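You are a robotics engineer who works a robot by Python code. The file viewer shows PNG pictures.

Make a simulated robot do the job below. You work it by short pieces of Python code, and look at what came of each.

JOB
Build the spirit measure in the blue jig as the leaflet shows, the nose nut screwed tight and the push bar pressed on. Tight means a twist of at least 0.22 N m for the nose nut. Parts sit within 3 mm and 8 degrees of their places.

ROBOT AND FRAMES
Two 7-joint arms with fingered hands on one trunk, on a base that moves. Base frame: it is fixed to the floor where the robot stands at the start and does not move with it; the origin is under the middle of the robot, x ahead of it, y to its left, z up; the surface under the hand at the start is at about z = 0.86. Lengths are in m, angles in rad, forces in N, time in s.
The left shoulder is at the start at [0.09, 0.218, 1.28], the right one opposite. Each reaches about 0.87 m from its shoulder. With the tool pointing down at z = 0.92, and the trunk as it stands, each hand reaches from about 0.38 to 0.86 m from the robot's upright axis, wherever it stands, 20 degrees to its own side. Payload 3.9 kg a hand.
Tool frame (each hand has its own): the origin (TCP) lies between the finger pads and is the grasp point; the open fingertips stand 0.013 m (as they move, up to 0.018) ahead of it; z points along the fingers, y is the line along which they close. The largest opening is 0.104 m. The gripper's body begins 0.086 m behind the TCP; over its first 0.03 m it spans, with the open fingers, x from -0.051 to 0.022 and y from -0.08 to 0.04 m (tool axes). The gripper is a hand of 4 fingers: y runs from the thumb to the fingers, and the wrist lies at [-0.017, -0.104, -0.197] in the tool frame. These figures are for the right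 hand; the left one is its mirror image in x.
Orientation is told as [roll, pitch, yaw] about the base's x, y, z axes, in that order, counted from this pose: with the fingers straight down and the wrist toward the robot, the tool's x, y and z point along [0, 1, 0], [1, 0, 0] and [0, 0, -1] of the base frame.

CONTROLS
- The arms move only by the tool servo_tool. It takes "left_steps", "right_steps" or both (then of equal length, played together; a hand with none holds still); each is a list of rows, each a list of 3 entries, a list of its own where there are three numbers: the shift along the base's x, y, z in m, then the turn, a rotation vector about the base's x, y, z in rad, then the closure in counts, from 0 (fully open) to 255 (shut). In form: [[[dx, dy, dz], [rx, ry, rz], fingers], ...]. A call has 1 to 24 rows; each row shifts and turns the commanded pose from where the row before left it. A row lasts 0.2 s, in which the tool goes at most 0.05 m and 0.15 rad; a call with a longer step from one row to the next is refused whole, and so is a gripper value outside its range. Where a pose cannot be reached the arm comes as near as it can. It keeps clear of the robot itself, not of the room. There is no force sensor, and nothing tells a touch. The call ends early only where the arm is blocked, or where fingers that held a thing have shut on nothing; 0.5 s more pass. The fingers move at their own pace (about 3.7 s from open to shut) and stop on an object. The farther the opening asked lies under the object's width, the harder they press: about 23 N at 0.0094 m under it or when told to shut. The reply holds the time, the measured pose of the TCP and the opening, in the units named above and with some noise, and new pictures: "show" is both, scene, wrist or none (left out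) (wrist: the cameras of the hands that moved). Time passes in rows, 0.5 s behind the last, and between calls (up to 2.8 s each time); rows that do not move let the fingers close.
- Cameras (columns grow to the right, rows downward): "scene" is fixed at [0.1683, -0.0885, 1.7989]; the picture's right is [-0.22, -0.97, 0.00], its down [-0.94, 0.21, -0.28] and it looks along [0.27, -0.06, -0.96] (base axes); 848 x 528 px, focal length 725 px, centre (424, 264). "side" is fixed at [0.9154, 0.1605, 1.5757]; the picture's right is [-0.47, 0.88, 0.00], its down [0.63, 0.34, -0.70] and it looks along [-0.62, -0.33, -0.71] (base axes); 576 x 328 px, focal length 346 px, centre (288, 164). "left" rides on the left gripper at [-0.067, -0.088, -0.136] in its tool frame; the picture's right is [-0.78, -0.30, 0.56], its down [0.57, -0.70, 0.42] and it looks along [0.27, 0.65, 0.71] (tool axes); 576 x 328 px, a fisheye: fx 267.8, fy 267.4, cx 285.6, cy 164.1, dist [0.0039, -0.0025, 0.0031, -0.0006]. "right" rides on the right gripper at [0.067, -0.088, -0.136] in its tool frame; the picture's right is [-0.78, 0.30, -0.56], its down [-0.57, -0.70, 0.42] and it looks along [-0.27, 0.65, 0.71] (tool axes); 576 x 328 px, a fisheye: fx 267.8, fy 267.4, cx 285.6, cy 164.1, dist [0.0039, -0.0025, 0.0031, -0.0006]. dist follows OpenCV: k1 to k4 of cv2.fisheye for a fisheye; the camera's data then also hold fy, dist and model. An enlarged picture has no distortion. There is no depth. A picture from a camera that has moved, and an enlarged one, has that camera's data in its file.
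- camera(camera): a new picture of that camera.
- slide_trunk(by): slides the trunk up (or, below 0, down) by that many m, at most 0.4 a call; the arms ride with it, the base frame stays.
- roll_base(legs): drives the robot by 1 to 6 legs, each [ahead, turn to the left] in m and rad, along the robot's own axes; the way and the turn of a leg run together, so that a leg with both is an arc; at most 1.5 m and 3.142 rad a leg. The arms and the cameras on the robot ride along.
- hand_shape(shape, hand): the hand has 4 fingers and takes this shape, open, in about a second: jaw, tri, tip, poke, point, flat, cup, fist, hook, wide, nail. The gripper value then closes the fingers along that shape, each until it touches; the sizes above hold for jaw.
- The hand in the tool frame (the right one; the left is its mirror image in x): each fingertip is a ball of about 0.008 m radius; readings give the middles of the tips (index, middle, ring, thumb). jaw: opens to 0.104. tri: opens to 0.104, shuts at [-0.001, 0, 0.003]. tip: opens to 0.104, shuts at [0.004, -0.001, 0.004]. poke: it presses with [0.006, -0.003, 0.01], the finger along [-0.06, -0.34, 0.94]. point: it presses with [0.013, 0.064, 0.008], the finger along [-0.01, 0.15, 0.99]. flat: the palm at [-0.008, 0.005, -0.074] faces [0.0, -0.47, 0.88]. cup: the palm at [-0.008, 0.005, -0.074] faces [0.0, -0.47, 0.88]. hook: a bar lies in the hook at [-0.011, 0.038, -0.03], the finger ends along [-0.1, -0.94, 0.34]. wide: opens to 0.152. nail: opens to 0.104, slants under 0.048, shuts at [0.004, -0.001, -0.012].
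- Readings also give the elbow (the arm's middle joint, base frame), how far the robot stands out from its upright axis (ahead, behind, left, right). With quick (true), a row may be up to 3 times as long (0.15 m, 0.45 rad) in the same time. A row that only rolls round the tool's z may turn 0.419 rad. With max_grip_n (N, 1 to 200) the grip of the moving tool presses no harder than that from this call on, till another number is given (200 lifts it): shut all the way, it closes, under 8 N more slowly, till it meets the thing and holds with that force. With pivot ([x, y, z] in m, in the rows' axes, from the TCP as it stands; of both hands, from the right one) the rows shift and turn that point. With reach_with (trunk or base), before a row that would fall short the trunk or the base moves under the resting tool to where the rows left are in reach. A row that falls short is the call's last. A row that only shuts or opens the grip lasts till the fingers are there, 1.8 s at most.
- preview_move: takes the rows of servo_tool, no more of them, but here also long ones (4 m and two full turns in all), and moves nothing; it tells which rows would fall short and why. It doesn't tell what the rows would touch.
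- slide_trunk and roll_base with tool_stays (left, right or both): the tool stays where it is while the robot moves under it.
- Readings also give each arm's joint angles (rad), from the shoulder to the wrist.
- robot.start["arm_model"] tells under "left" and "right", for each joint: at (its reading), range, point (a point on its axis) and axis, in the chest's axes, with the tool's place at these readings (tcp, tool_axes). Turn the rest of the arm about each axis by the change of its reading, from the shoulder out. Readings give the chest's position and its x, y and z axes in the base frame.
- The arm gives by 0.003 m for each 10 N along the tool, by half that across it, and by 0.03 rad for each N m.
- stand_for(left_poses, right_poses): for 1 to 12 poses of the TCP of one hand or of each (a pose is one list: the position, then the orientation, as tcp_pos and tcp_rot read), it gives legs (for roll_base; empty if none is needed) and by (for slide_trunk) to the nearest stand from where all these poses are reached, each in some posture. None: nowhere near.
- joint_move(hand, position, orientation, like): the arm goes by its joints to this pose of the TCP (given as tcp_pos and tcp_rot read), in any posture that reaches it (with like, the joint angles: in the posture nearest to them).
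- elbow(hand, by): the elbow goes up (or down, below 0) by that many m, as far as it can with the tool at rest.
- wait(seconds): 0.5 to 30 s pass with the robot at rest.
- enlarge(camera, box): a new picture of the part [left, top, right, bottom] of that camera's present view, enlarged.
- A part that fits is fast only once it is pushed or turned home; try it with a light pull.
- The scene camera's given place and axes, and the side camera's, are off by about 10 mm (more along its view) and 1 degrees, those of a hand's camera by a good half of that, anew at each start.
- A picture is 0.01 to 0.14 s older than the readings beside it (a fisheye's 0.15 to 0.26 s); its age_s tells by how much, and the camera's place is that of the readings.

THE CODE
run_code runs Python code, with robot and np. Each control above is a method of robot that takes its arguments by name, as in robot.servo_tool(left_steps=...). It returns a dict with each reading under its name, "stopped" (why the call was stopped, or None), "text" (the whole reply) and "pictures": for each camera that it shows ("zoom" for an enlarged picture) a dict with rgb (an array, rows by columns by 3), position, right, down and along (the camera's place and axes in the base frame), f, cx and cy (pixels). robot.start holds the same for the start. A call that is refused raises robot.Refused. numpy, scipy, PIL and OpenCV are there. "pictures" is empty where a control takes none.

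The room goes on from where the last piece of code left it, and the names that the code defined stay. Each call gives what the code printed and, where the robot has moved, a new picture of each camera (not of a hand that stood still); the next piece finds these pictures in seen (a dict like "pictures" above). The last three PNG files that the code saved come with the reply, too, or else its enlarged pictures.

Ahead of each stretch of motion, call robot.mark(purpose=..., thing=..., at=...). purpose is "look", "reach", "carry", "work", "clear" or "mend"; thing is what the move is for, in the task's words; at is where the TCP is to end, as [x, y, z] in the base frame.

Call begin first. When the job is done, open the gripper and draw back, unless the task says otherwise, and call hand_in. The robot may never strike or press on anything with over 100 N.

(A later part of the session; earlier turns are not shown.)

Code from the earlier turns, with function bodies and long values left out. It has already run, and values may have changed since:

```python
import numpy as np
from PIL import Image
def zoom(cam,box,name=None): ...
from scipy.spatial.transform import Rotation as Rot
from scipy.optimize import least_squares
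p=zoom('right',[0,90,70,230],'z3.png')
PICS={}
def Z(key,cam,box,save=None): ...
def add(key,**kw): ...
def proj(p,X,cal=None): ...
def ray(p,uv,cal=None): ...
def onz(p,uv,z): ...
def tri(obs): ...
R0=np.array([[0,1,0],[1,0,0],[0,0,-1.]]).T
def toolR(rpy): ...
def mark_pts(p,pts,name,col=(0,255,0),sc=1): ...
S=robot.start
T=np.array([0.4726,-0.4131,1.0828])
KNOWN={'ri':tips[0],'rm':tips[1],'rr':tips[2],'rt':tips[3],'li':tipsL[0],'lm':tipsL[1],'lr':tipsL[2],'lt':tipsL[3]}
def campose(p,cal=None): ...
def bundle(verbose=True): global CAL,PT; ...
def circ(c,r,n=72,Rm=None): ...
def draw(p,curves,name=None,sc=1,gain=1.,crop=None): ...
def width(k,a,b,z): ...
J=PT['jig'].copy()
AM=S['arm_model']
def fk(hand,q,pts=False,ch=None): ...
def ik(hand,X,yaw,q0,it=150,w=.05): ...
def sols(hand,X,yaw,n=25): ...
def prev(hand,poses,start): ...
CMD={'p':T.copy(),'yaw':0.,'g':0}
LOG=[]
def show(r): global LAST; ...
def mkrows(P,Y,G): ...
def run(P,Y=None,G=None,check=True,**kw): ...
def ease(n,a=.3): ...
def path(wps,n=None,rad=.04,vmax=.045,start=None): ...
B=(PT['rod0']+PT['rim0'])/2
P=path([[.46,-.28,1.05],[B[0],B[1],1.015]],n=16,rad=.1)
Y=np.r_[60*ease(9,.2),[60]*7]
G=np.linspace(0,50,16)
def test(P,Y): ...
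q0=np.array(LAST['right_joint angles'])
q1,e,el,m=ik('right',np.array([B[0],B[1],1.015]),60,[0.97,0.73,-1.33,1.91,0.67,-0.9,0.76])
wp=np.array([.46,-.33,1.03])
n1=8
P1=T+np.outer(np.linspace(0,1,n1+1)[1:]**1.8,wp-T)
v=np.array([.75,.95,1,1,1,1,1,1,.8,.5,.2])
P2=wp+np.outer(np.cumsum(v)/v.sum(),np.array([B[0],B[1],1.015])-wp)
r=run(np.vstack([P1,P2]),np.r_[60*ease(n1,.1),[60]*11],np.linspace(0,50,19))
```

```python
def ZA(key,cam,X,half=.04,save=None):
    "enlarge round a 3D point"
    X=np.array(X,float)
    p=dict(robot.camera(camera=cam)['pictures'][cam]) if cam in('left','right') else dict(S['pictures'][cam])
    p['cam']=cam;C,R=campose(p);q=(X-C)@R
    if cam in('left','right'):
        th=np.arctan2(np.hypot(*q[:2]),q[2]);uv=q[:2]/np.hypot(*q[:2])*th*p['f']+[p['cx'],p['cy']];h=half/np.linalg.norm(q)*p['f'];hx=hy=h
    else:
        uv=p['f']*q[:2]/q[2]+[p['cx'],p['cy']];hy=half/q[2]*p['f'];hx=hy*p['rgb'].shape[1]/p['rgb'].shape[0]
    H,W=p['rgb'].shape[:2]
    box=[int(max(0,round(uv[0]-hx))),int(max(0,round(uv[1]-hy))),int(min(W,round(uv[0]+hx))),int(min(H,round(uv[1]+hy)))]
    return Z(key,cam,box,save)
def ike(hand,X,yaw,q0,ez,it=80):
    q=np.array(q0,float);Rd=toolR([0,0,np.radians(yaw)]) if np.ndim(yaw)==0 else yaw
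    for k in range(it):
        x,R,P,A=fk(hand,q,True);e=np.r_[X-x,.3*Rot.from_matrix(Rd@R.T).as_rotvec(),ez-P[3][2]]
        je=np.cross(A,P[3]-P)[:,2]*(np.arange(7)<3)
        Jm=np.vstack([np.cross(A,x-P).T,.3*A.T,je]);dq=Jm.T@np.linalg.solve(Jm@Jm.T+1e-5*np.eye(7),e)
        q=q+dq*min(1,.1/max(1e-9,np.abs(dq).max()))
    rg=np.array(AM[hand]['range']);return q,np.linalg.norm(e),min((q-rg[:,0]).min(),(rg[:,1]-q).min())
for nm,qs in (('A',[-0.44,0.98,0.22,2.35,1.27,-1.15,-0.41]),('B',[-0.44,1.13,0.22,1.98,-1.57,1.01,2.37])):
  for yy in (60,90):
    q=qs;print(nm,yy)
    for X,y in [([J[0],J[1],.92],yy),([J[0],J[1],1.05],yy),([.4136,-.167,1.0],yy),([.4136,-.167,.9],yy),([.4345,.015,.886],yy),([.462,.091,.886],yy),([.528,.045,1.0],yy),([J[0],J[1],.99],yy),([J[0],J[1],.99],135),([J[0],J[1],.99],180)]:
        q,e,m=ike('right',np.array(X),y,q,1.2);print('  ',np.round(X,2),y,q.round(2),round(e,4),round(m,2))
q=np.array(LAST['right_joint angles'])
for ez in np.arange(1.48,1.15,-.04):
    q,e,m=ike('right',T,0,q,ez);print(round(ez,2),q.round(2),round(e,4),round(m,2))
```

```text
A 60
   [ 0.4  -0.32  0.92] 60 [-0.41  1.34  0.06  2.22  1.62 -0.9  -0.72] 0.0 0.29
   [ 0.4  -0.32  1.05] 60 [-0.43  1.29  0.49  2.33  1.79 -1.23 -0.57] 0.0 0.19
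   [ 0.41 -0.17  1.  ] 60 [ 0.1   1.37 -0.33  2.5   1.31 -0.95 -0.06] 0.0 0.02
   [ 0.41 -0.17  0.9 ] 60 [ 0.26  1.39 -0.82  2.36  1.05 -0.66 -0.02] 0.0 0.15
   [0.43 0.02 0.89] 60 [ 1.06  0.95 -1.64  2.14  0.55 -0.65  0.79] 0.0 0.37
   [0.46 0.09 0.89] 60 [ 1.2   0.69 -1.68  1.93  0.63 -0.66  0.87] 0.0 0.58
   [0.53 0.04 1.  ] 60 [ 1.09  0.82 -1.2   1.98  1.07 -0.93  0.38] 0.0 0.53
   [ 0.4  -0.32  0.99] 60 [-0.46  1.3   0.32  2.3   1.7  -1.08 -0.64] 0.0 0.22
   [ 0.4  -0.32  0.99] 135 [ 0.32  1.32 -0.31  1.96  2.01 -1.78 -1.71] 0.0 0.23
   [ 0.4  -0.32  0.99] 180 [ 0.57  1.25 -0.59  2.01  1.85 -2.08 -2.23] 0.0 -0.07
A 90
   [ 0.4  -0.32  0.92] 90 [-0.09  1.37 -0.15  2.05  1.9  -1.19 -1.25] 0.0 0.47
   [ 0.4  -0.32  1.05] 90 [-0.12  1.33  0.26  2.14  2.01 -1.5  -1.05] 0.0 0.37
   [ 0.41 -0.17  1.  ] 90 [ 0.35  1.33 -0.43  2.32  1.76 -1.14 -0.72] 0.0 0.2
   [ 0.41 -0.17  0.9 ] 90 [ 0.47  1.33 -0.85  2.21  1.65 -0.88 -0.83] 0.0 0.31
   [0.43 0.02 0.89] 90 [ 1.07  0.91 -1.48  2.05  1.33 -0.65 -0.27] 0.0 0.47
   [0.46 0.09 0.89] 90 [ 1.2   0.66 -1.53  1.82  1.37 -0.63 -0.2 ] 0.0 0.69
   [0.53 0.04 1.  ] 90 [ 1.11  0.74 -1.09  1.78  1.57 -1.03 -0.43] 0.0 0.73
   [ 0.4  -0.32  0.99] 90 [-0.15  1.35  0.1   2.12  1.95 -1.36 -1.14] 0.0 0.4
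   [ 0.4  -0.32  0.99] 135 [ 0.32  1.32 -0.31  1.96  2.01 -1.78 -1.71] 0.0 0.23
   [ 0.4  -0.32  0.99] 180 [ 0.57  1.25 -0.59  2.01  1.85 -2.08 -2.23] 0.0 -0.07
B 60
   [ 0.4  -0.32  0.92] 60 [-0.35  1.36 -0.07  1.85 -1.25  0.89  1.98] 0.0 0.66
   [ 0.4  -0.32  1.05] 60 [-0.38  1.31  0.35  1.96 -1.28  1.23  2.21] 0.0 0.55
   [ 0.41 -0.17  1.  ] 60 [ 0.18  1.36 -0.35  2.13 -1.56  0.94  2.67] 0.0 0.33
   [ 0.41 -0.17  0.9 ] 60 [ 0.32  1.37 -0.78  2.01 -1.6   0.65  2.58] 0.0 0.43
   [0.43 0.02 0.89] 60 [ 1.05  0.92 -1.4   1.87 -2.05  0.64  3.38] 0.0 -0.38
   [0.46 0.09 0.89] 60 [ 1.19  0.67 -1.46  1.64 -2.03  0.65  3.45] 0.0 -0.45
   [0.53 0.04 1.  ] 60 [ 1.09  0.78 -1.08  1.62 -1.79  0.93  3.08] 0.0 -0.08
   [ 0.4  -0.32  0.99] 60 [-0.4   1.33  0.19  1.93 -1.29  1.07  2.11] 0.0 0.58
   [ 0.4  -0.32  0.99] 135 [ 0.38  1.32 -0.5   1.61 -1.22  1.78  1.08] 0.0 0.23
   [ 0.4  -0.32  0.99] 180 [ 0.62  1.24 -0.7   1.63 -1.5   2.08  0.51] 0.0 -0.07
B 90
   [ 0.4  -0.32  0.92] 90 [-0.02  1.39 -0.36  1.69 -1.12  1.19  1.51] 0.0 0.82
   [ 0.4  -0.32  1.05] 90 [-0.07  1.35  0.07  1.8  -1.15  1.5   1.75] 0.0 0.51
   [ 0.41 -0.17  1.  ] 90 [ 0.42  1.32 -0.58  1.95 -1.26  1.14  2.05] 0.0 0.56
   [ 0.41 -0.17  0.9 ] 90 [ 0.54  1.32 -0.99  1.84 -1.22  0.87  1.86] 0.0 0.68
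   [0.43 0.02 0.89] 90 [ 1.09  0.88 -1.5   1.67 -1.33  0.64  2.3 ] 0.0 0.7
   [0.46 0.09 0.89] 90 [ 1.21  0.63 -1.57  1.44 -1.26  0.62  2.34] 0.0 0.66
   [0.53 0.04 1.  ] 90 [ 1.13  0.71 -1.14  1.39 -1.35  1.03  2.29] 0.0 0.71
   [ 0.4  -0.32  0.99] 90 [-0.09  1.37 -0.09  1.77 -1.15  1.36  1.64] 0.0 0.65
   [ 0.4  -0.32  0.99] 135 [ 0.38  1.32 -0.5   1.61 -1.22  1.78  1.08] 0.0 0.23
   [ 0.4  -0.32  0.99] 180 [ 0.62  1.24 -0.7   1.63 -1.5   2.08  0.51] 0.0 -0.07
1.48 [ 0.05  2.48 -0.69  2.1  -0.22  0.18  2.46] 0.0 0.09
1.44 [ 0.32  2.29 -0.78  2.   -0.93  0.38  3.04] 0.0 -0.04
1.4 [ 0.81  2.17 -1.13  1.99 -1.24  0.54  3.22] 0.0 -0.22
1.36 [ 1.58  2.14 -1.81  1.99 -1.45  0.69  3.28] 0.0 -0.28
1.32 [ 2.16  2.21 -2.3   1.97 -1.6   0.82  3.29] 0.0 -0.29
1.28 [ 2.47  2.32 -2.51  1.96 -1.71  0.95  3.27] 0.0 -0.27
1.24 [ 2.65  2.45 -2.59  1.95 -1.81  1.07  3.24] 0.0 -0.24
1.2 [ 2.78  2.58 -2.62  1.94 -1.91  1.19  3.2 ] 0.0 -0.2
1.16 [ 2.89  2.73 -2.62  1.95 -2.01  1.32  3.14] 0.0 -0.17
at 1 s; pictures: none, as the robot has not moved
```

```python
def first(wp,n1=11):
    wp=np.array(wp);P1=T+np.outer(np.linspace(0,1,n1+1)[1:]**2.5,wp-T)
    v=np.array([.75,.95,1,1,1,1,1,1,.8,.5,.2]);P2=wp+np.outer(np.cumsum(v)/v.sum(),np.array([B[0],B[1],1.015])-wp)
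    return np.vstack([P1,P2]),np.r_[90*ease(12,.1),[90]*10]
res=[test(*first(w)) for w in ([.46,-.33,1.03],[.48,-.31,1.04],[.47,-.3,1.05])];print(res)
if all(t.startswith('every') for t in res):
    r=run(*first([.46,-.33,1.03]),np.linspace(0,50,22))
    Z('leaf','scene',[600,60,810,210],'z1.png')
    p=ZA('r1a','right',PT['rim0']+[0,0,.025],.05);print(p['position'],p['f'],p['cx'],p['cy']);draw(p,[circ(PT['rim0'],.025),PT['rod0']],'z2.png',gain=1.5)
    p=ZA('d1a','side',PT['rim0']+[0,0,.02],.075);draw(p,[circ(PT['rim0'],.025),PT['rod0']],'z3.png',sc=2,gain=1.5);
```

```text
['every row is in reach', 'every row is in reach', 'every row is in reach']
Traceback (most recent call last):
  File "code19", line 8, in <module>
    r=run(*first([.46,-.33,1.03]),np.linspace(0,50,22))
  File "code15", line 19, in run
    if not t.startswith('every row'): raise Exception(t)
                                      ^^^^^^^^^^^^^^^^^^
Exception: right hand would fall short: row 16, 17, 18, 19, 20, 21, 22 (row 16: joint 1, 2 at its end (1 is at the shoulder); short by 0.016 m and 0.0 rad; another posture of the arm reaches the last pose; with reach_with the robot looks for a place from which the rows are in reach)
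right fingertips at the last pose, as now bent (base frame): [[0.516, 0.104, 1.013], [0.539, 0.105, 1.012], [0.558, 0.038, 1.067], [0.528, -0.015, 1.015]]
at 1 s; pictures: scene, side
```

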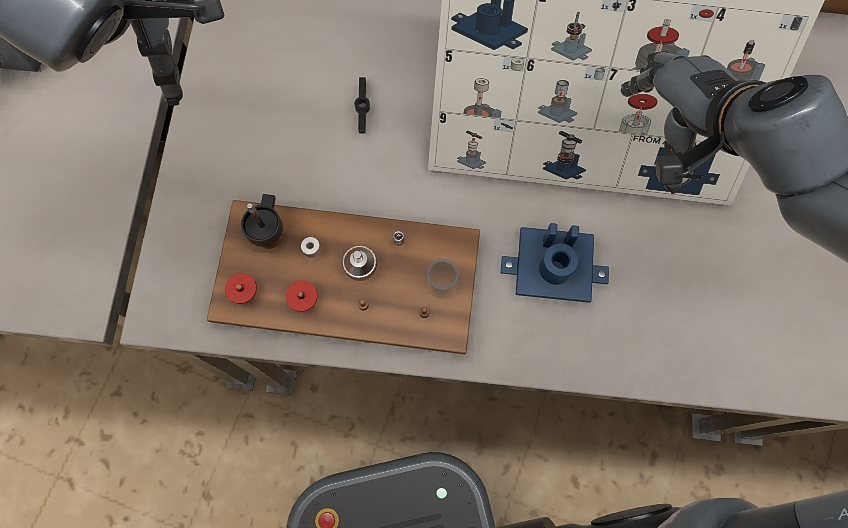

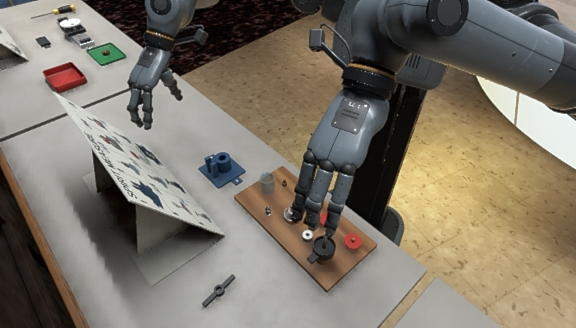

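```python
r=run(*first([.46,-.33,1.03]),50)
Z('leaf','scene',[600,60,810,210],'z1.png')
p=ZA('r1a','right',PT['rim0']+[0,0,.025],.05);print(p['position'],p['f'],p['cx'],p['cy']);draw(p,[circ(PT['rim0'],.025),PT['rod0']],'z2.png',gain=1.5)
p=ZA('d1a','side',PT['rim0']+[0,0,.02],.075);draw(p,[circ(PT['rim0'],.025),PT['rod0']],'z3.png',sc=2,gain=1.5);
```

```text
t 6.3 stop None cmd [0.5282 0.0449 1.015 ] 90.0 err mm [-0.3  0.1  0.5] rot err [ 0.001 -0.003  0.003] w 0.0842
  tips [[0.0108, 0.0484, 0.0042], [-0.0112, 0.0501, 0.0042], [-0.0299, -0.0073, -0.0534], [-0.0004, -0.0498, 0.0031]] q [1.079, 0.675, -1.004, 1.396, -1.436, 1.126, 2.316] chest [-0.0003, -0.0003, 1.2624]
[ 0.462  -0.044   1.1535] 1021.9 510.2 -92.0
at 6 s; pictures: scene, right, side, z1.png, z2.png, z3.png
```

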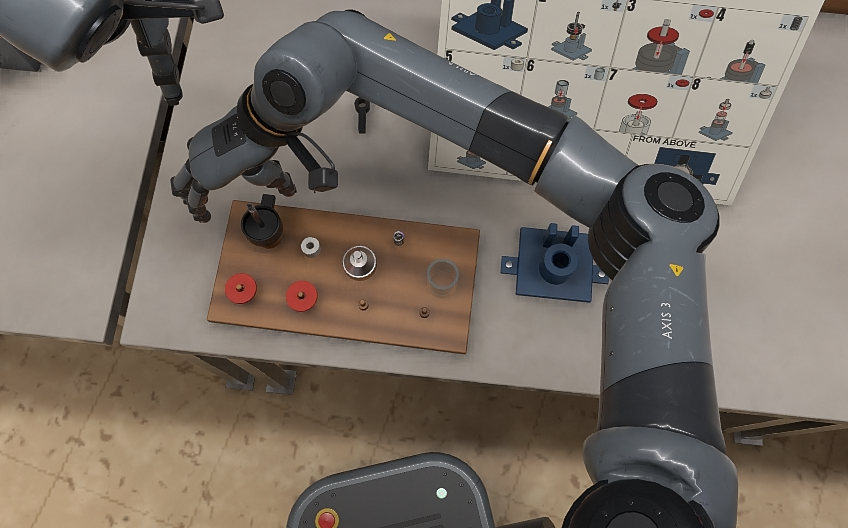

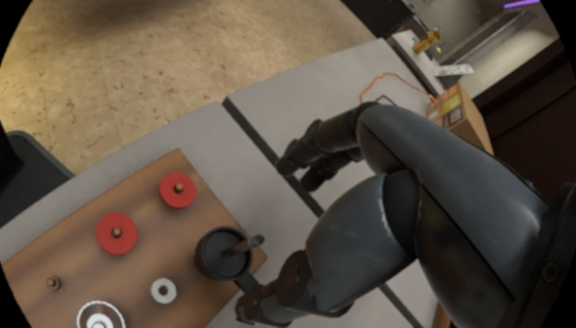

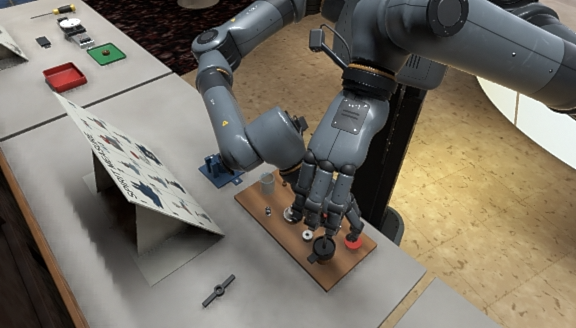

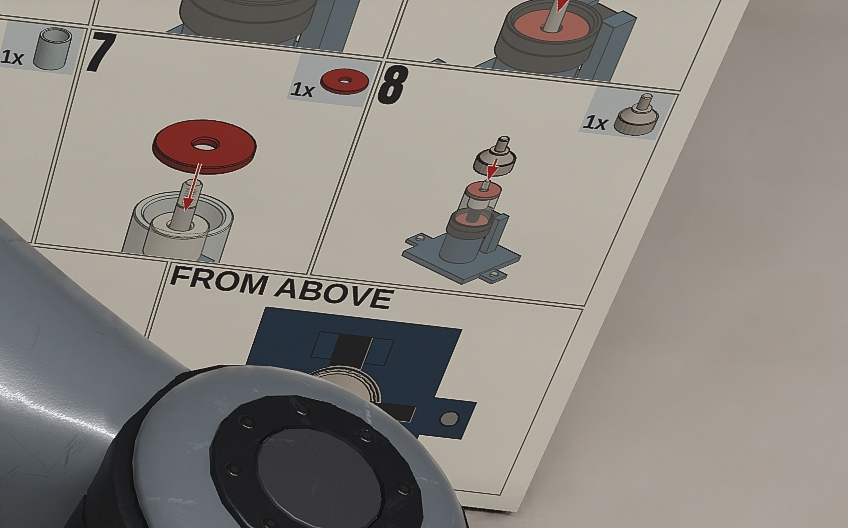

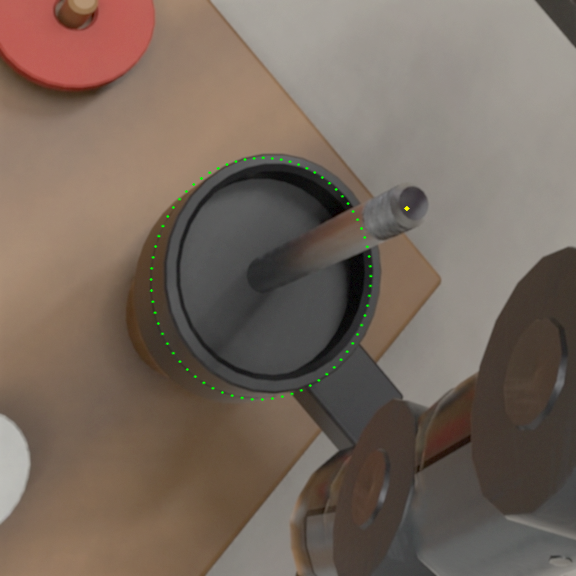

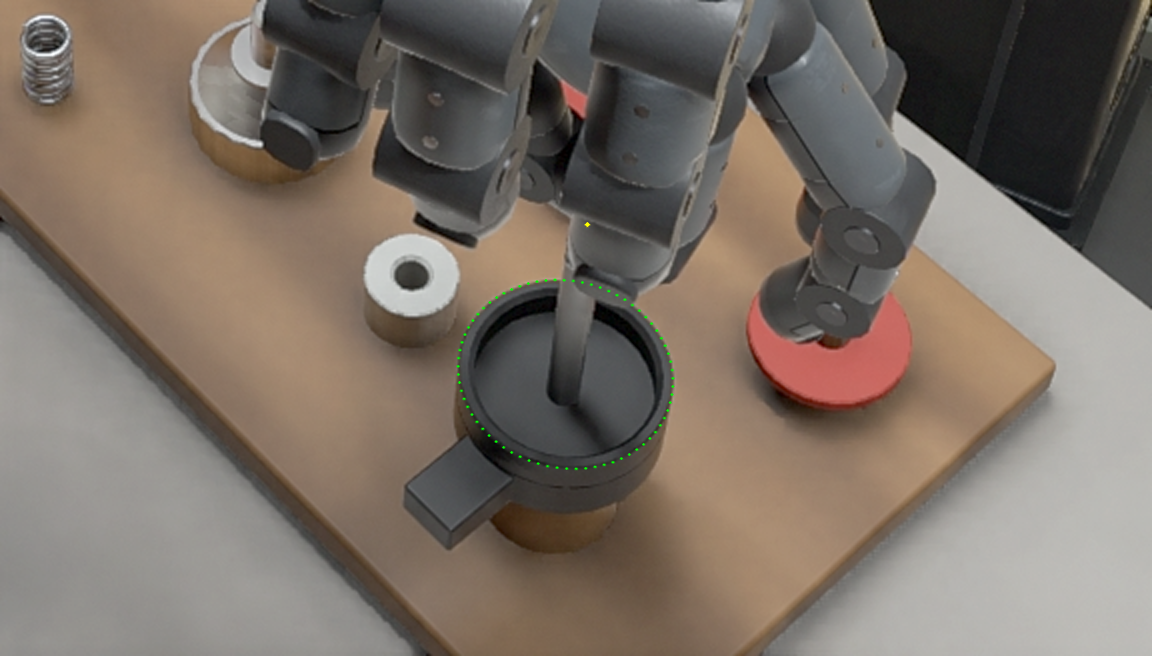

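```python
print(fk('right',LAST['right_joint angles'])[0])
p=ZA('r1b','right',(PT['peg1']+PT['peg2'])/2,.06);draw(p,[PT[n] for n in('peg1','peg2','sleeve')],'z1.png')
p=ZA('r1c','right',(PT['peg3']+PT['sleeve'])/2,.062);draw(p,[PT[n] for n in('peg3','nuttop','sleeve')],'z2.png')
def tipsW(r=None):
    r=LAST if r is None else r
    return [CMD['p']+toolR([0,0,np.radians(CMD['yaw'])])@np.array(t) for t in r['right_fingertips']]
mark_pts(ZA('s1a','scene',CMD['p']+[-.01,0,0],.05),tipsW(),'z3.png')
for k in('r1b','r1c'):print({n:proj(PICS[k],PT[n]).round(1) for n in('peg1','peg2','peg3','nuttop','sleeve')})
```

```text
[0.528  0.0448 1.0156]
{'peg1': array([468.3, 176.2]), 'peg2': array([184.9, 356.1]), 'peg3': array([-320.8,  676.6]), 'nuttop': array([-37.4, 863.2]), 'sleeve': array([367.5, 575.9])}
{'peg1': array([596.2,  -1.5]), 'peg2': array([427.3, 105.7]), 'peg3': array([125.8, 296.7]), 'nuttop': array([294.8, 408. ]), 'sleeve': array([536.1, 236.8])}
at 6 s; pictures: z1.png, z2.png, z3.png
```

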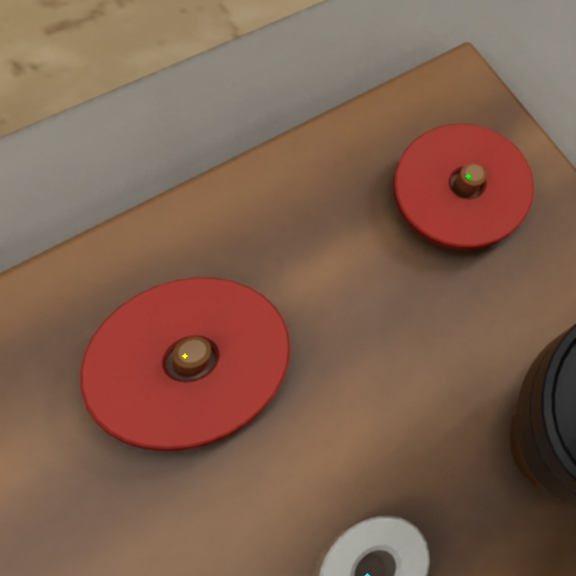

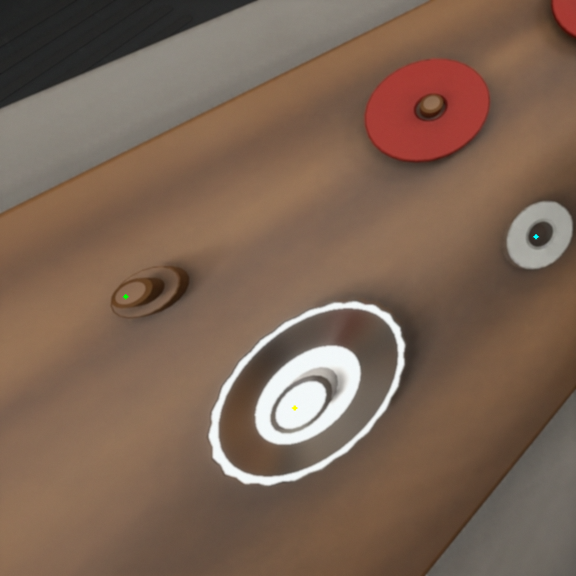

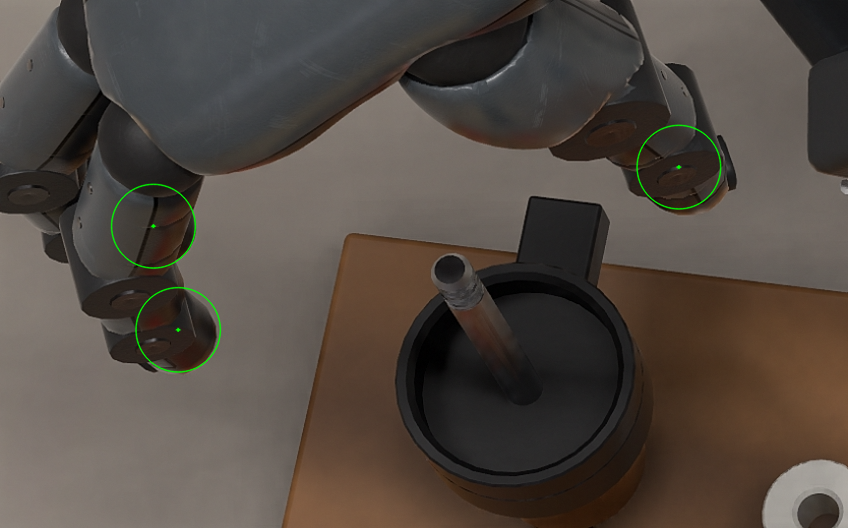

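```python
def est_pose(cmdp,yaw,r):
    X,Rk=fk('right',r['right_joint angles'],ch=np.array([0,0,CHZ]))
    u,s,vt=np.linalg.svd(Rk);Rk=u@vt
    Rr=toolR(r['right_tcp_rot'])
    Rm=Rot.from_matrix([Rk,Rr]).mean().as_matrix()
    return .65*X+.35*np.array(r['right_tcp_pos']),Rm
CHZ=1.2625
E0=est_pose(T,0,S);E1=est_pose(CMD['p'],90,LAST)
for E,k in((E0,'rA'),(E1,'r1a')):
    p=PICS[k];Rc=np.array([p['right'],p['down'],p['along']]).T
    print(E[0],Rot.from_matrix(E[1]@R0.T).as_euler('xyz'),E[1].T@(p['position']-E[0]),Rot.from_matrix(E[1].T@Rc).as_rotvec())
MP=np.array([.0665,-.088,-.1365]);p=PICS['rA'];MR=Rot.from_matrix(E0[1].T@np.array([p['right'],p['down'],p['along']]).T).as_matrix()
def retie(p,E):
    p.setdefault('raw',(p['position'],p['right'],p['down'],p['along']))
    p['position']=E[0]+E[1]@MP;Rc=E[1]@MR;p['right'],p['down'],p['along']=Rc.T;p['E']=E
for k,p in PICS.items():
    if p['cam']=='right':retie(p,E1 if k.startswith('r1') else E0)
def Z(key,cam,box,save=None):
    p=dict(zoom(cam,box,save)); p['cam']=cam; PICS[key]=p
    if cam=='right':retie(p,est_pose(CMD['p'],CMD['yaw'],LAST))
    return p
def EP():return est_pose(CMD['p'],CMD['yaw'],LAST)
def tipsW():
    X,R=EP();return [X+R@np.array(t) for t in LAST['right_fingertips']]
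tw=tipsW();KNOWN.update(ri1=tw[0],rm1=tw[1],rt1=tw[3])
add('s1a',ri1=(177,332),rt1=(686,173),rod0=(450,268.5))
add('r1a',rod0=(413,203.5),rim0=(273.5,273))
add('r1b',peg1=(473,173.5),peg2=(193.5,350.5),seal1=(464,185),seal2=(187,361))
add('r1c',peg3=(131,293),nuttop=(301,404),sleeve=(540,234.5),peg2=(432,103))
bundle()
p=PICS['r1a'];C,Rc=campose(p);print(E1[1].T@(C-E1[0]))
mark_pts(PICS['d1a'],tw,'z1.png',sc=2)
mark_pts(ZA('r1H','right',(tw[0]+tw[1])/2,.035),tw,'z2.png')
draw('d1a',[circ([B[0],B[1],z],.0245) for z in (.9264,.9164,.9064)]+[circ([B[0],B[1],.870],.016)],'z3.png',sc=2,gain=1.8);
```

```text
[ 0.4728 -0.413   1.0831] [ 0.0009 -0.0013  0.0003] [ 0.0659 -0.0882 -0.136 ] [-0.6281  0.8181  2.4414]
[0.528  0.0449 1.0156] [ 0.0013 -0.0027  1.5744] [ 0.0665 -0.0883 -0.1381] [-0.6266  0.8168  2.4421]
scene [-0.0032 -0.0042  0.0027  0.0114  0.0005  0.0008]
side [ 0.0021 -0.0067 -0.0035 -0.0086  0.0018 -0.0032]
left [-0.0009  0.0025 -0.0013 -0.0048 -0.005  -0.0034]
right [ 0.0025 -0.0047  0.013   0.0056  0.0123  0.0106]
left* [-0.      0.0001 -0.     -0.0001 -0.0001 -0.0001]
right* [ 0.0001 -0.0001  0.0007 -0.0001  0.0007  0.0004]
right* [ 0.     -0.     -0.0006  0.0003 -0.0003 -0.0001]
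bar [ 0.6994 -0.1166  0.8712] [0.9 0.6 1.2] 
glass [ 0.4138 -0.1663  0.9176] [0.5 0.5 1.3] 
jig [ 0.4009 -0.3193  0.9082] [0.5 0.6 1.4] 
lf1 [ 0.5812 -0.196   0.8696] [0.7 0.5 1.2] 
lf9 [ 0.6214 -0.211   0.945 ] [0.7 0.5 1. ] 
lfb [ 0.762  -0.2534  0.8613] [1.  1.1 1.7] 
li [0.6718 0.0464 1.2107] [0.5 0.5 0.5] [ 0.3 -0.1  0.7]
lm [0.673  0.0699 1.2093] [0.5 0.5 0.6] [ 0.3  0.  -0.1]
lr [0.6732 0.0935 1.2126] [0.6 0.6 0.7] [ 0.3  0.2 -0.2]
lt [0.5531 0.0586 1.2116] [0.6 0.5 0.7] [-0.2  0.3 -0. ]
nuttop [ 0.4632 -0.066   0.9167] [0.6 0.4 1.3] 
peg1 [0.4627 0.0916 0.8929] [0.7 0.6 1.2] 
peg2 [0.4353 0.0166 0.8929] [0.6 0.5 1.2] 
peg3 [ 0.4075 -0.0592  0.8929] [0.5 0.4 1.2] 
peg4 [ 0.38   -0.1346  0.893 ] [0.5 0.5 1.2] 
ri [ 0.531  -0.4015  1.08  ] [0.6 0.5 0.6] [-0.6 -0.2 -0.1]
ri1 [0.5171 0.0937 1.0117] [0.6 0.5 0.8] [0.2 0.4 0.2]
rim0 [0.5288 0.0451 0.9259] [0.6 0.4 1.1] 
rm [ 0.5319 -0.4245  1.0788] [0.6 0.5 0.6] [-0.6 -0.4  0.1]
rod0 [0.5289 0.0453 0.9876] [0.6 0.4 1.1] 
rr [ 0.5318 -0.4477  1.083 ] [0.6 0.6 0.6] [0.6 0.6 0.2]
rt [ 0.4129 -0.4128  1.0816] [0.7 0.7 0.7] [-0.2  0.4 -0.4]
rt1 [ 0.5278 -0.0054  1.012 ] [0.6 0.5 0.8] [-0.7 -0.5 -0.4]
scL [ 0.4216 -0.2607  0.8653] [0.6 0.5 1.4] 
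scR [ 0.3808 -0.3783  0.8653] [0.6 0.7 1.4] 
seal1 [0.4625 0.0913 0.8848] [0.7 0.6 1.3] 
seal2 [0.4349 0.0158 0.8849] [0.6 0.5 1.3] 
sleeve [ 0.4991 -0.0073  0.8879] [0.6 0.5 1.3] 
spring [ 0.4836 -0.1238  0.8952] [0.6 0.4 1.2] 
rms 0.6683057382299342 [(('sA', 'rim0'), array([1.7, 2. ])), (('sA', 'peg2'), array([-1.8, -0.9])), (('dB', 'spring'), array([-0.7,  1.9])), (('lB', 'rim0'), array([-1.4, -2.6])), (('r1a', 'rim0'), array([-0.5, -2.4]))]
[ 0.0639 -0.0759 -0.131 ]
at 6 s; pictures: z1.png, z2.png, z3.png
```

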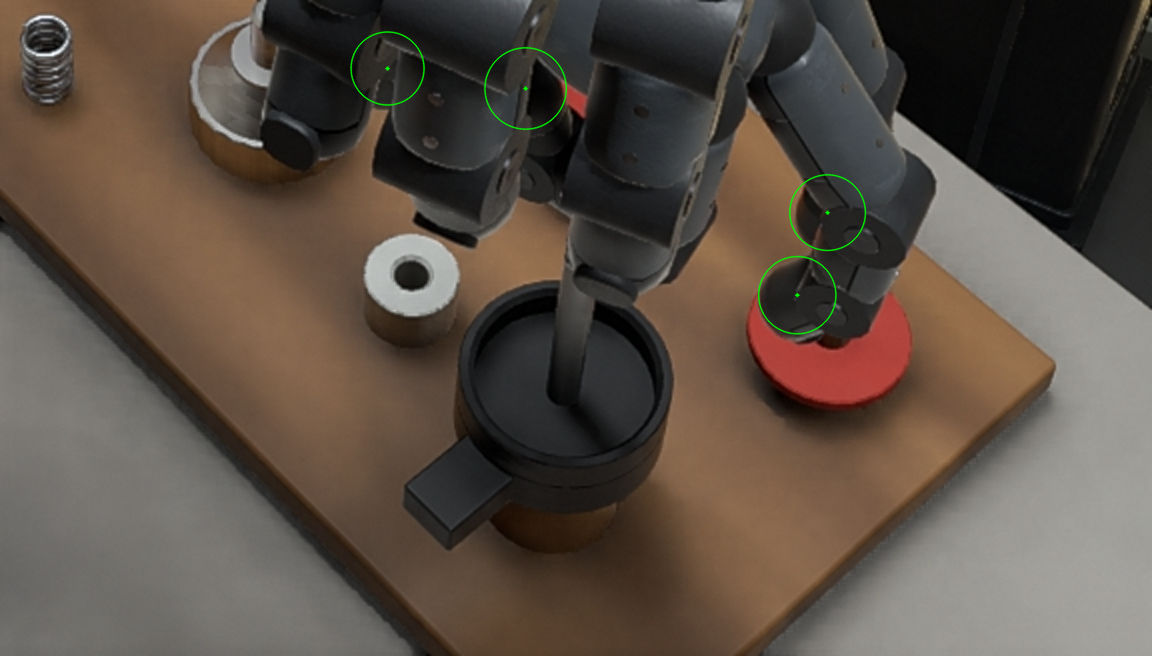

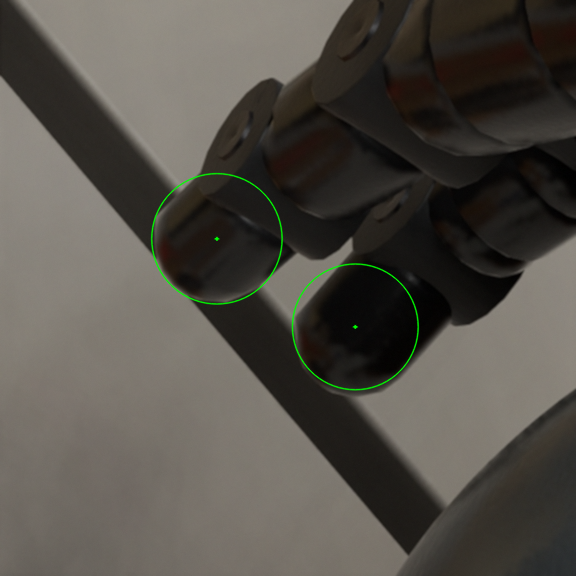

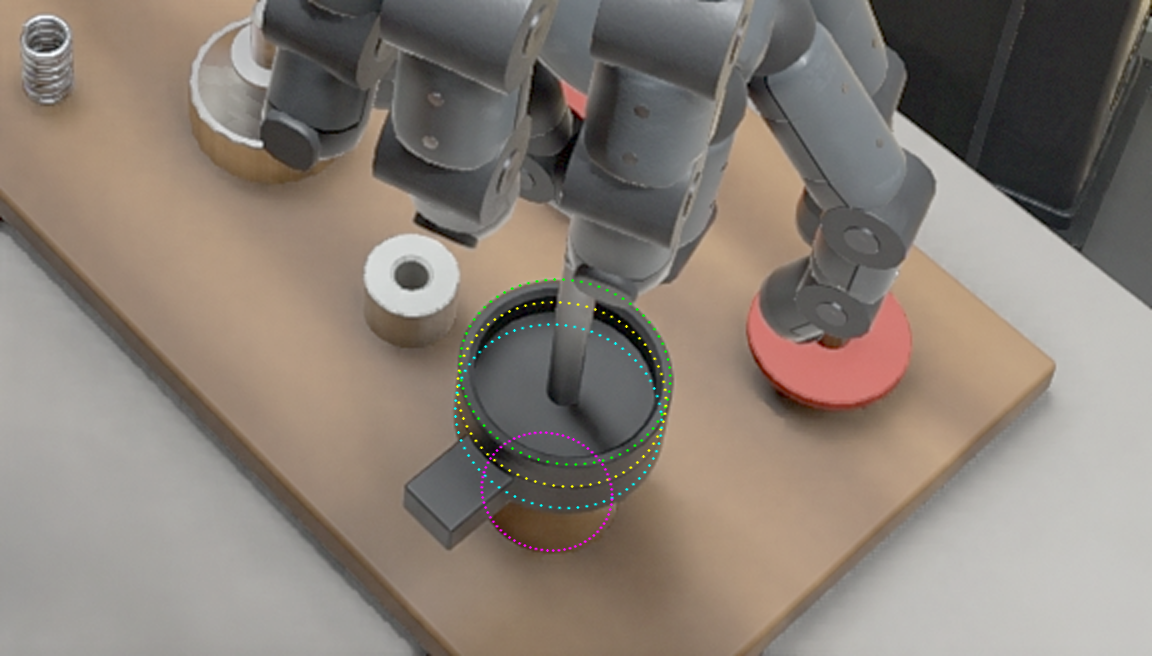

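```python
def G(w):return int(round(255*(1-w/.104)))
def line(X,n,a=.3):return CMD['p']+np.outer(ease(n,a),np.array(X,float)-CMD['p'])
def grip(g,n=1,**kw):return run([CMD['p']]*n,G=g,check=False,**kw)
def mk(purpose,thing,at):robot.mark(purpose=purpose,thing=thing,at=[float(v) for v in at])
B=(PT['rod0']+PT['rim0'])/2
run(line([B[0]-.0006,B[1]-.0005,.9222],6),G=G(.066))
grip(255,1,max_grip_n=12)
def views(tag,X,curves,hs=(.05,.05,.05),gain=1.4):
    for i,(c,h) in enumerate(zip(('right','scene','side'),hs)):
        p=ZA(tag+c[:2],c,X,h);draw(p,curves,'z%d.png'%(i+1),sc=2 if c=='side' else 1,gain=gain)
views('b1',PT['rim0']+[0,0,.02],[circ(PT['rim0'],.0245),PT['rod0']])
```

```text
t 7.8 stop None cmd [0.5283 0.0447 0.9222] 90.0 err mm [ 1.   1.7 -0.5] rot err [ 0.002 -0.003  0.002] w 0.0664
  tips [[0.0113, 0.0408, 0.0036], [-0.0111, 0.0393, 0.0046], [-0.0299, -0.0073, -0.0534], [0.0001, -0.0427, 0.0026]] q [0.965, 0.599, -1.07, 1.283, -1.477, 1.005, 2.183] chest [-0.0004, -0.0004, 1.2625]
t 9.7 stop None cmd [0.5283 0.0447 0.9222] 90.0 err mm [ 0.9  1.8 -0.2] rot err [ 0.002 -0.003  0.002] w 0.0409
  tips [[0.0092, 0.0279, 0.004], [-0.0112, 0.0272, 0.0034], [-0.0297, -0.0071, -0.0601], [-0.0004, -0.0322, 0.0035]] q [0.965, 0.599, -1.07, 1.283, -1.477, 1.005, 2.185] chest [-0.0003, -0.0004, 1.2624]
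at 10 s; pictures: scene, right, side, z1.png, z2.png, z3.png
```

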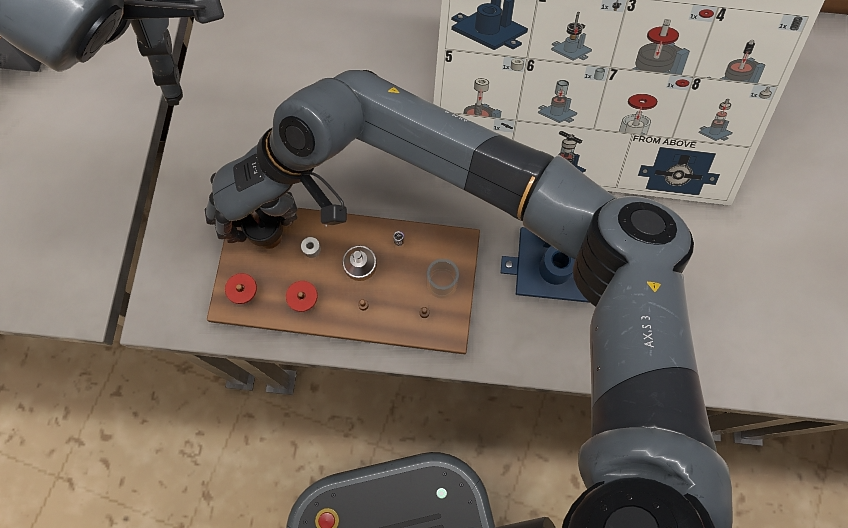

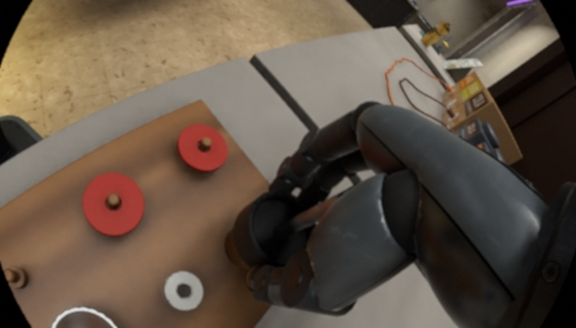

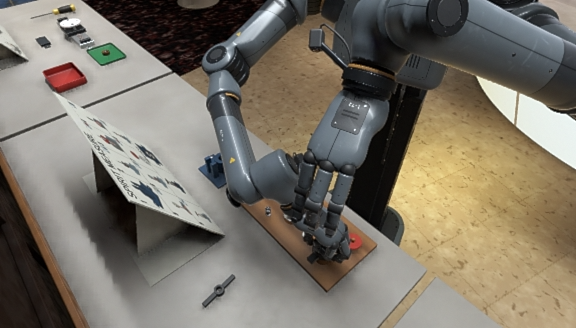

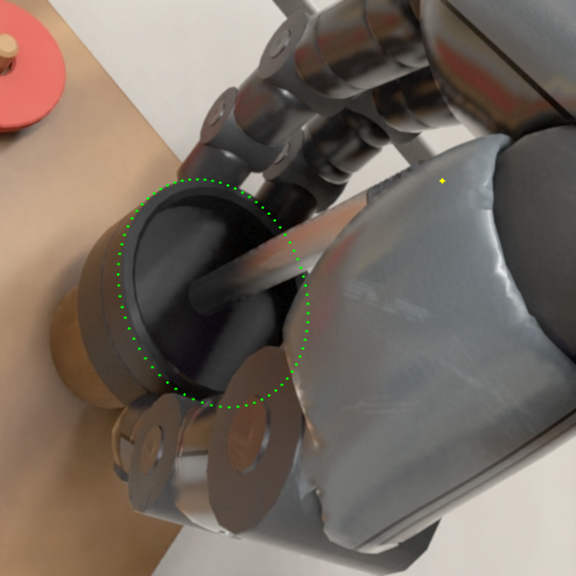

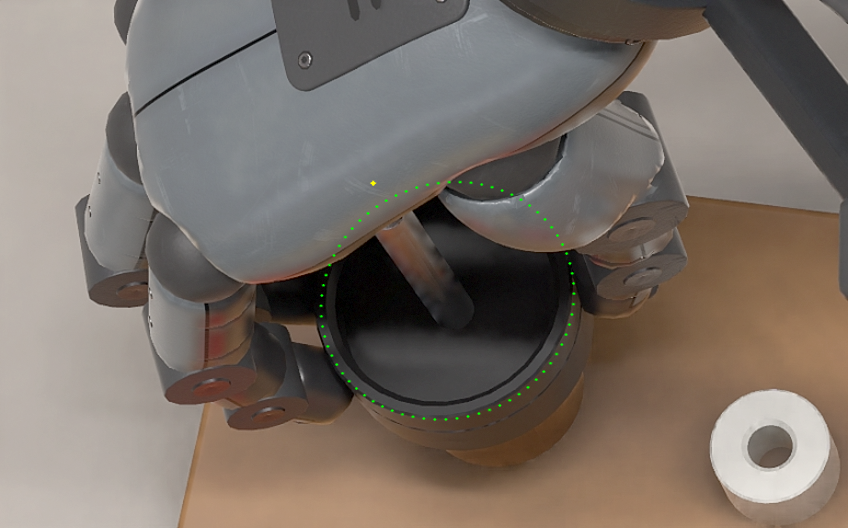

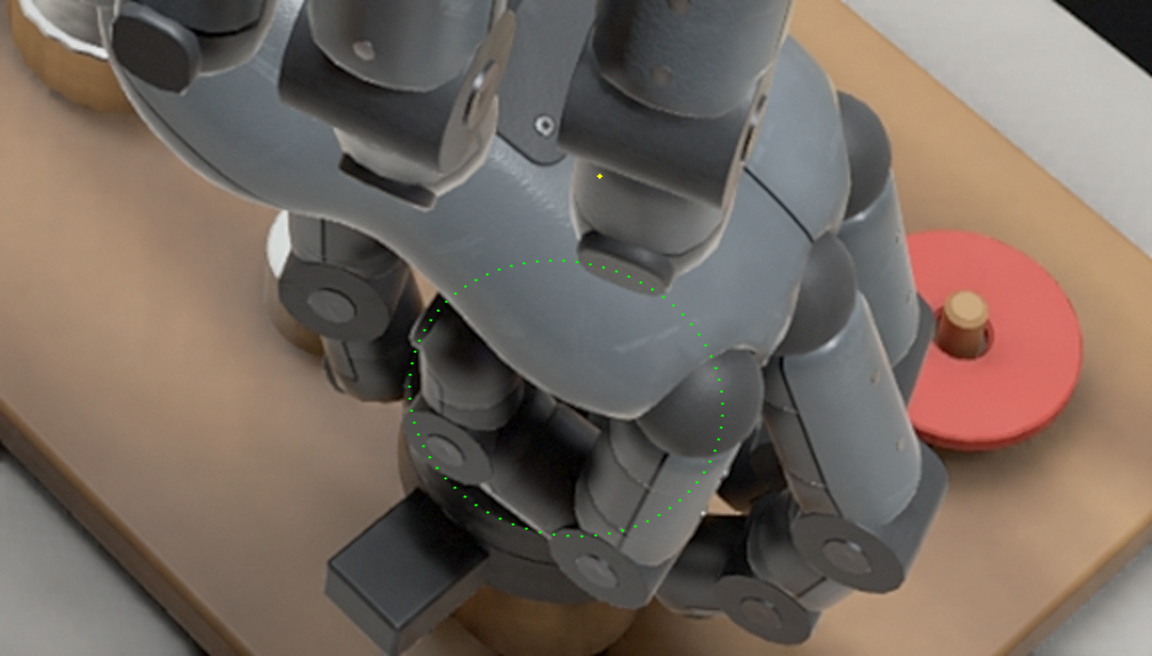

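```python
Z('top','scene',[625,130,745,205],'top.png')
J=PT['jig'].copy()
X,R=EP();print(X);inh=R.T@(np.array([B[0],B[1],PT['rim0'][2]])-X);print('rim in tool',inh)
mk('carry','body of the spirit measure',[J[0],J[1],.925])
c=CMD['p']
run(path([[c[0],c[1],.992],[J[0],J[1]+.001,.992],[J[0],J[1]+.001,.969]],n=17,rad=.028),Y=np.linspace(90,91,17))
X,R=EP();rim=X+R@inh;print(X,rim)
views('b2',rim-[0,0,.025],[circ(rim,.0245),circ(J,.0217),circ(J,.0125),circ(rim-[0,0,.05],.01)],hs=(.05,.05,.06),gain=1.7)
```

```text
[0.5291 0.046  0.9221]
rim in tool [ 0.0002 -0.0008 -0.0039]
t 13.6 stop None cmd [ 0.4009 -0.3183  0.969 ] 91.0 err mm [-1.6  0.3  0.4] rot err [ 0.003  0.003 -0.   ] w 0.0405
  tips [[0.0092, 0.0279, 0.004], [-0.0112, 0.0272, 0.0034], [-0.0302, -0.004, -0.0648], [-0.0004, -0.0322, 0.0035]] q [0.171, 1.693, -0.628, 1.805, -0.819, 1.07, 1.429] chest [-0.0007, -0.0003, 1.2625]
[ 0.3995 -0.318   0.9692] [ 0.3993 -0.3188  0.973 ]
at 14 s; pictures: scene, right, side, z1.png, z2.png, z3.png
```

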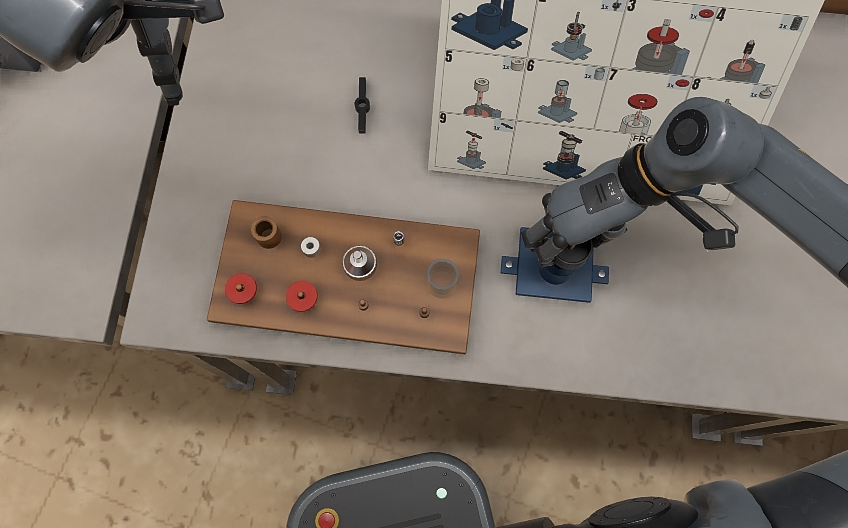

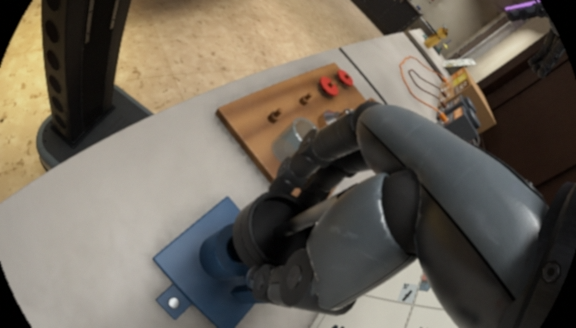

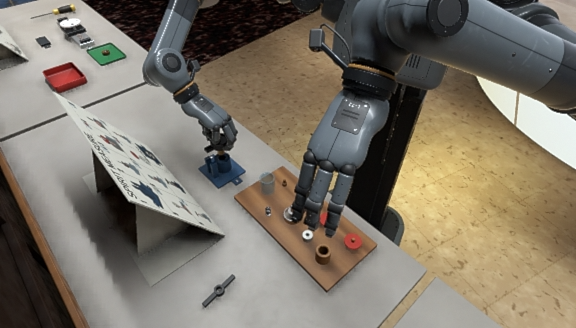

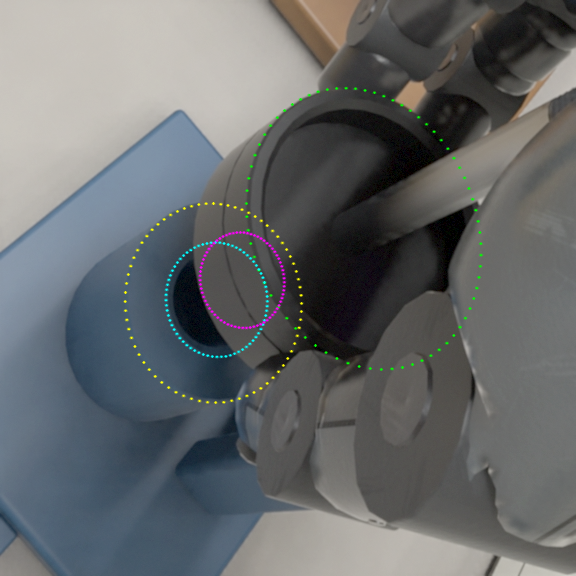

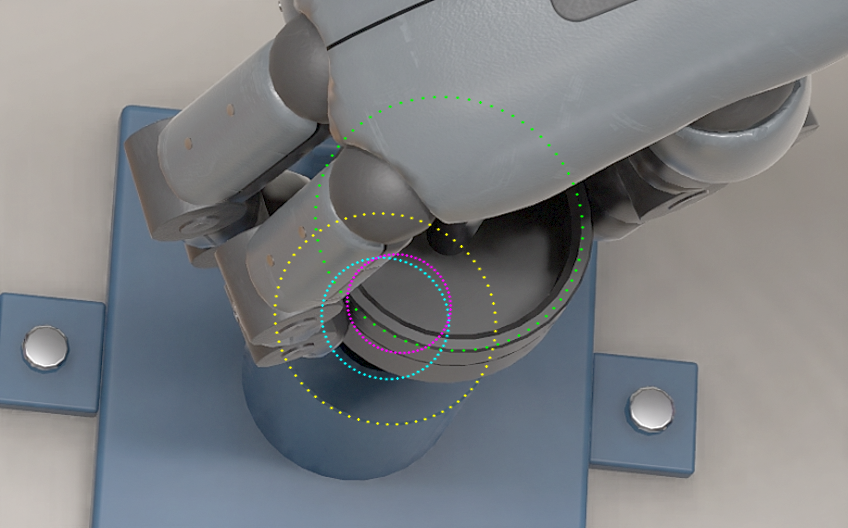

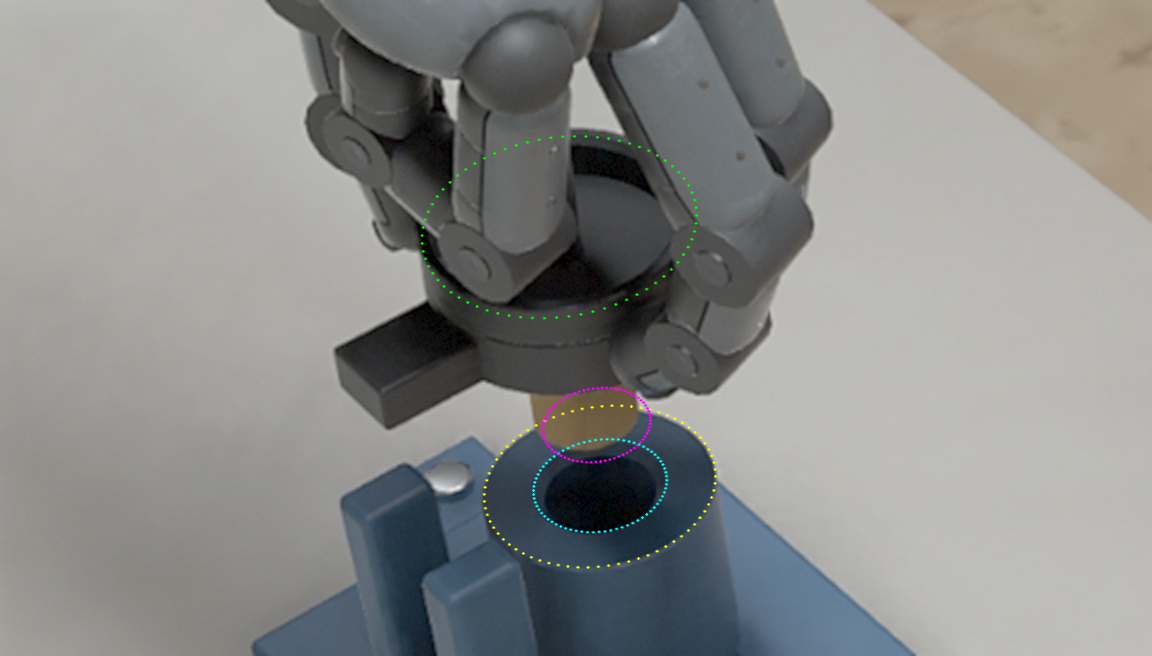

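```python
def cdist(p,P,uv):
    q=proj(p,P);a=q;b=np.roll(q,-1,0);d=b-a;t=np.clip(((uv-a)*d).sum(1)/(d*d).sum(1),0,1);e=uv-(a+t[:,None]*d);i=np.argmin((e*e).sum(1))
    return np.linalg.norm(e[i])*np.sign(d[i,0]*e[i,1]-d[i,1]*e[i,0])
def fitc(obs,X0,tilt=None,fixz=False,sz=.003):
    "obs: (key,radius,dz,[uv..]); fits the centre (and tilt) of a stack of coaxial circles"
    X0=np.array(X0,float)
    def res(x):
        Rm=Rot.from_rotvec([x[3],x[4],0]).as_matrix();r=[]
        for k,rad,dz,U in obs:
            P=circ(x[:3]+Rm[:,2]*dz,rad,144,Rm);r+=[cdist(PICS[k],P,np.array(u,float)) for u in U]
        return np.r_[r,(x[:2]-X0[:2])/.01,(x[2]-X0[2])/(1e-5 if fixz else sz),x[3:]/(tilt or 1e-5)]
    s=least_squares(res,np.r_[X0,0,0],x_scale=[.001]*3+[.02]*2)
    print('fit',s.x[:3],'tilt deg',np.degrees(s.x[3:]).round(1),'res',s.fun[:-5].round(1));return s.x[:3],Rot.from_rotvec([s.x[3],s.x[4],0]).as_matrix()
c,Rm=fitc([('b2sc',.0245,0,[(592,218),(455,350),(352,300)]),('b2si',.0245,0,[(290,64.5),(209.5,120)]),('b2ri',.0245,0,[(250,190),(345,90),(300,333)]),('b2si',.0245,-.0205,[(280,196)]),('b2sc',.0245,-.0205,[(440,382)]),('b2ri',.0245,-.0205,[(194,230)])],rim,tilt=.03)
a=onz('b2si',(335/2,350/2),c[2]-.0102);b=onz('b2si',(383/2,390/2),c[2]-.0102);d=(a+b)/2-c;print(np.degrees(np.arctan2(d[1],d[0])),np.hypot(*d[:2]),np.linalg.norm(a-b))
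a=onz('sC',(408,80),.9198);b=onz('sC',(488,88),.9198);d=(a+b)/2-J;print(np.degrees(np.arctan2(d[1],d[0])),np.hypot(*d[:2]),np.linalg.norm(a-b))
print(c-Rm[:,2]*.045-J)
Image.open('top.png').save('z1.png')
```

```text
fit [ 0.399  -0.3197  0.9743] tilt deg [-1.7  0.3] res [ 1.8  1.1  1.3 -1.2 -0.2 -1.9 -0.5  0.8 -1.   1.4 -1.3]
-19.391178887258366 0.04358054056983551 0.014485655339492282
-19.32617938736271 0.03645879622926438 0.018447601842255593
[-0.0021 -0.0018  0.0212]
at 14 s; pictures: z1.png
```

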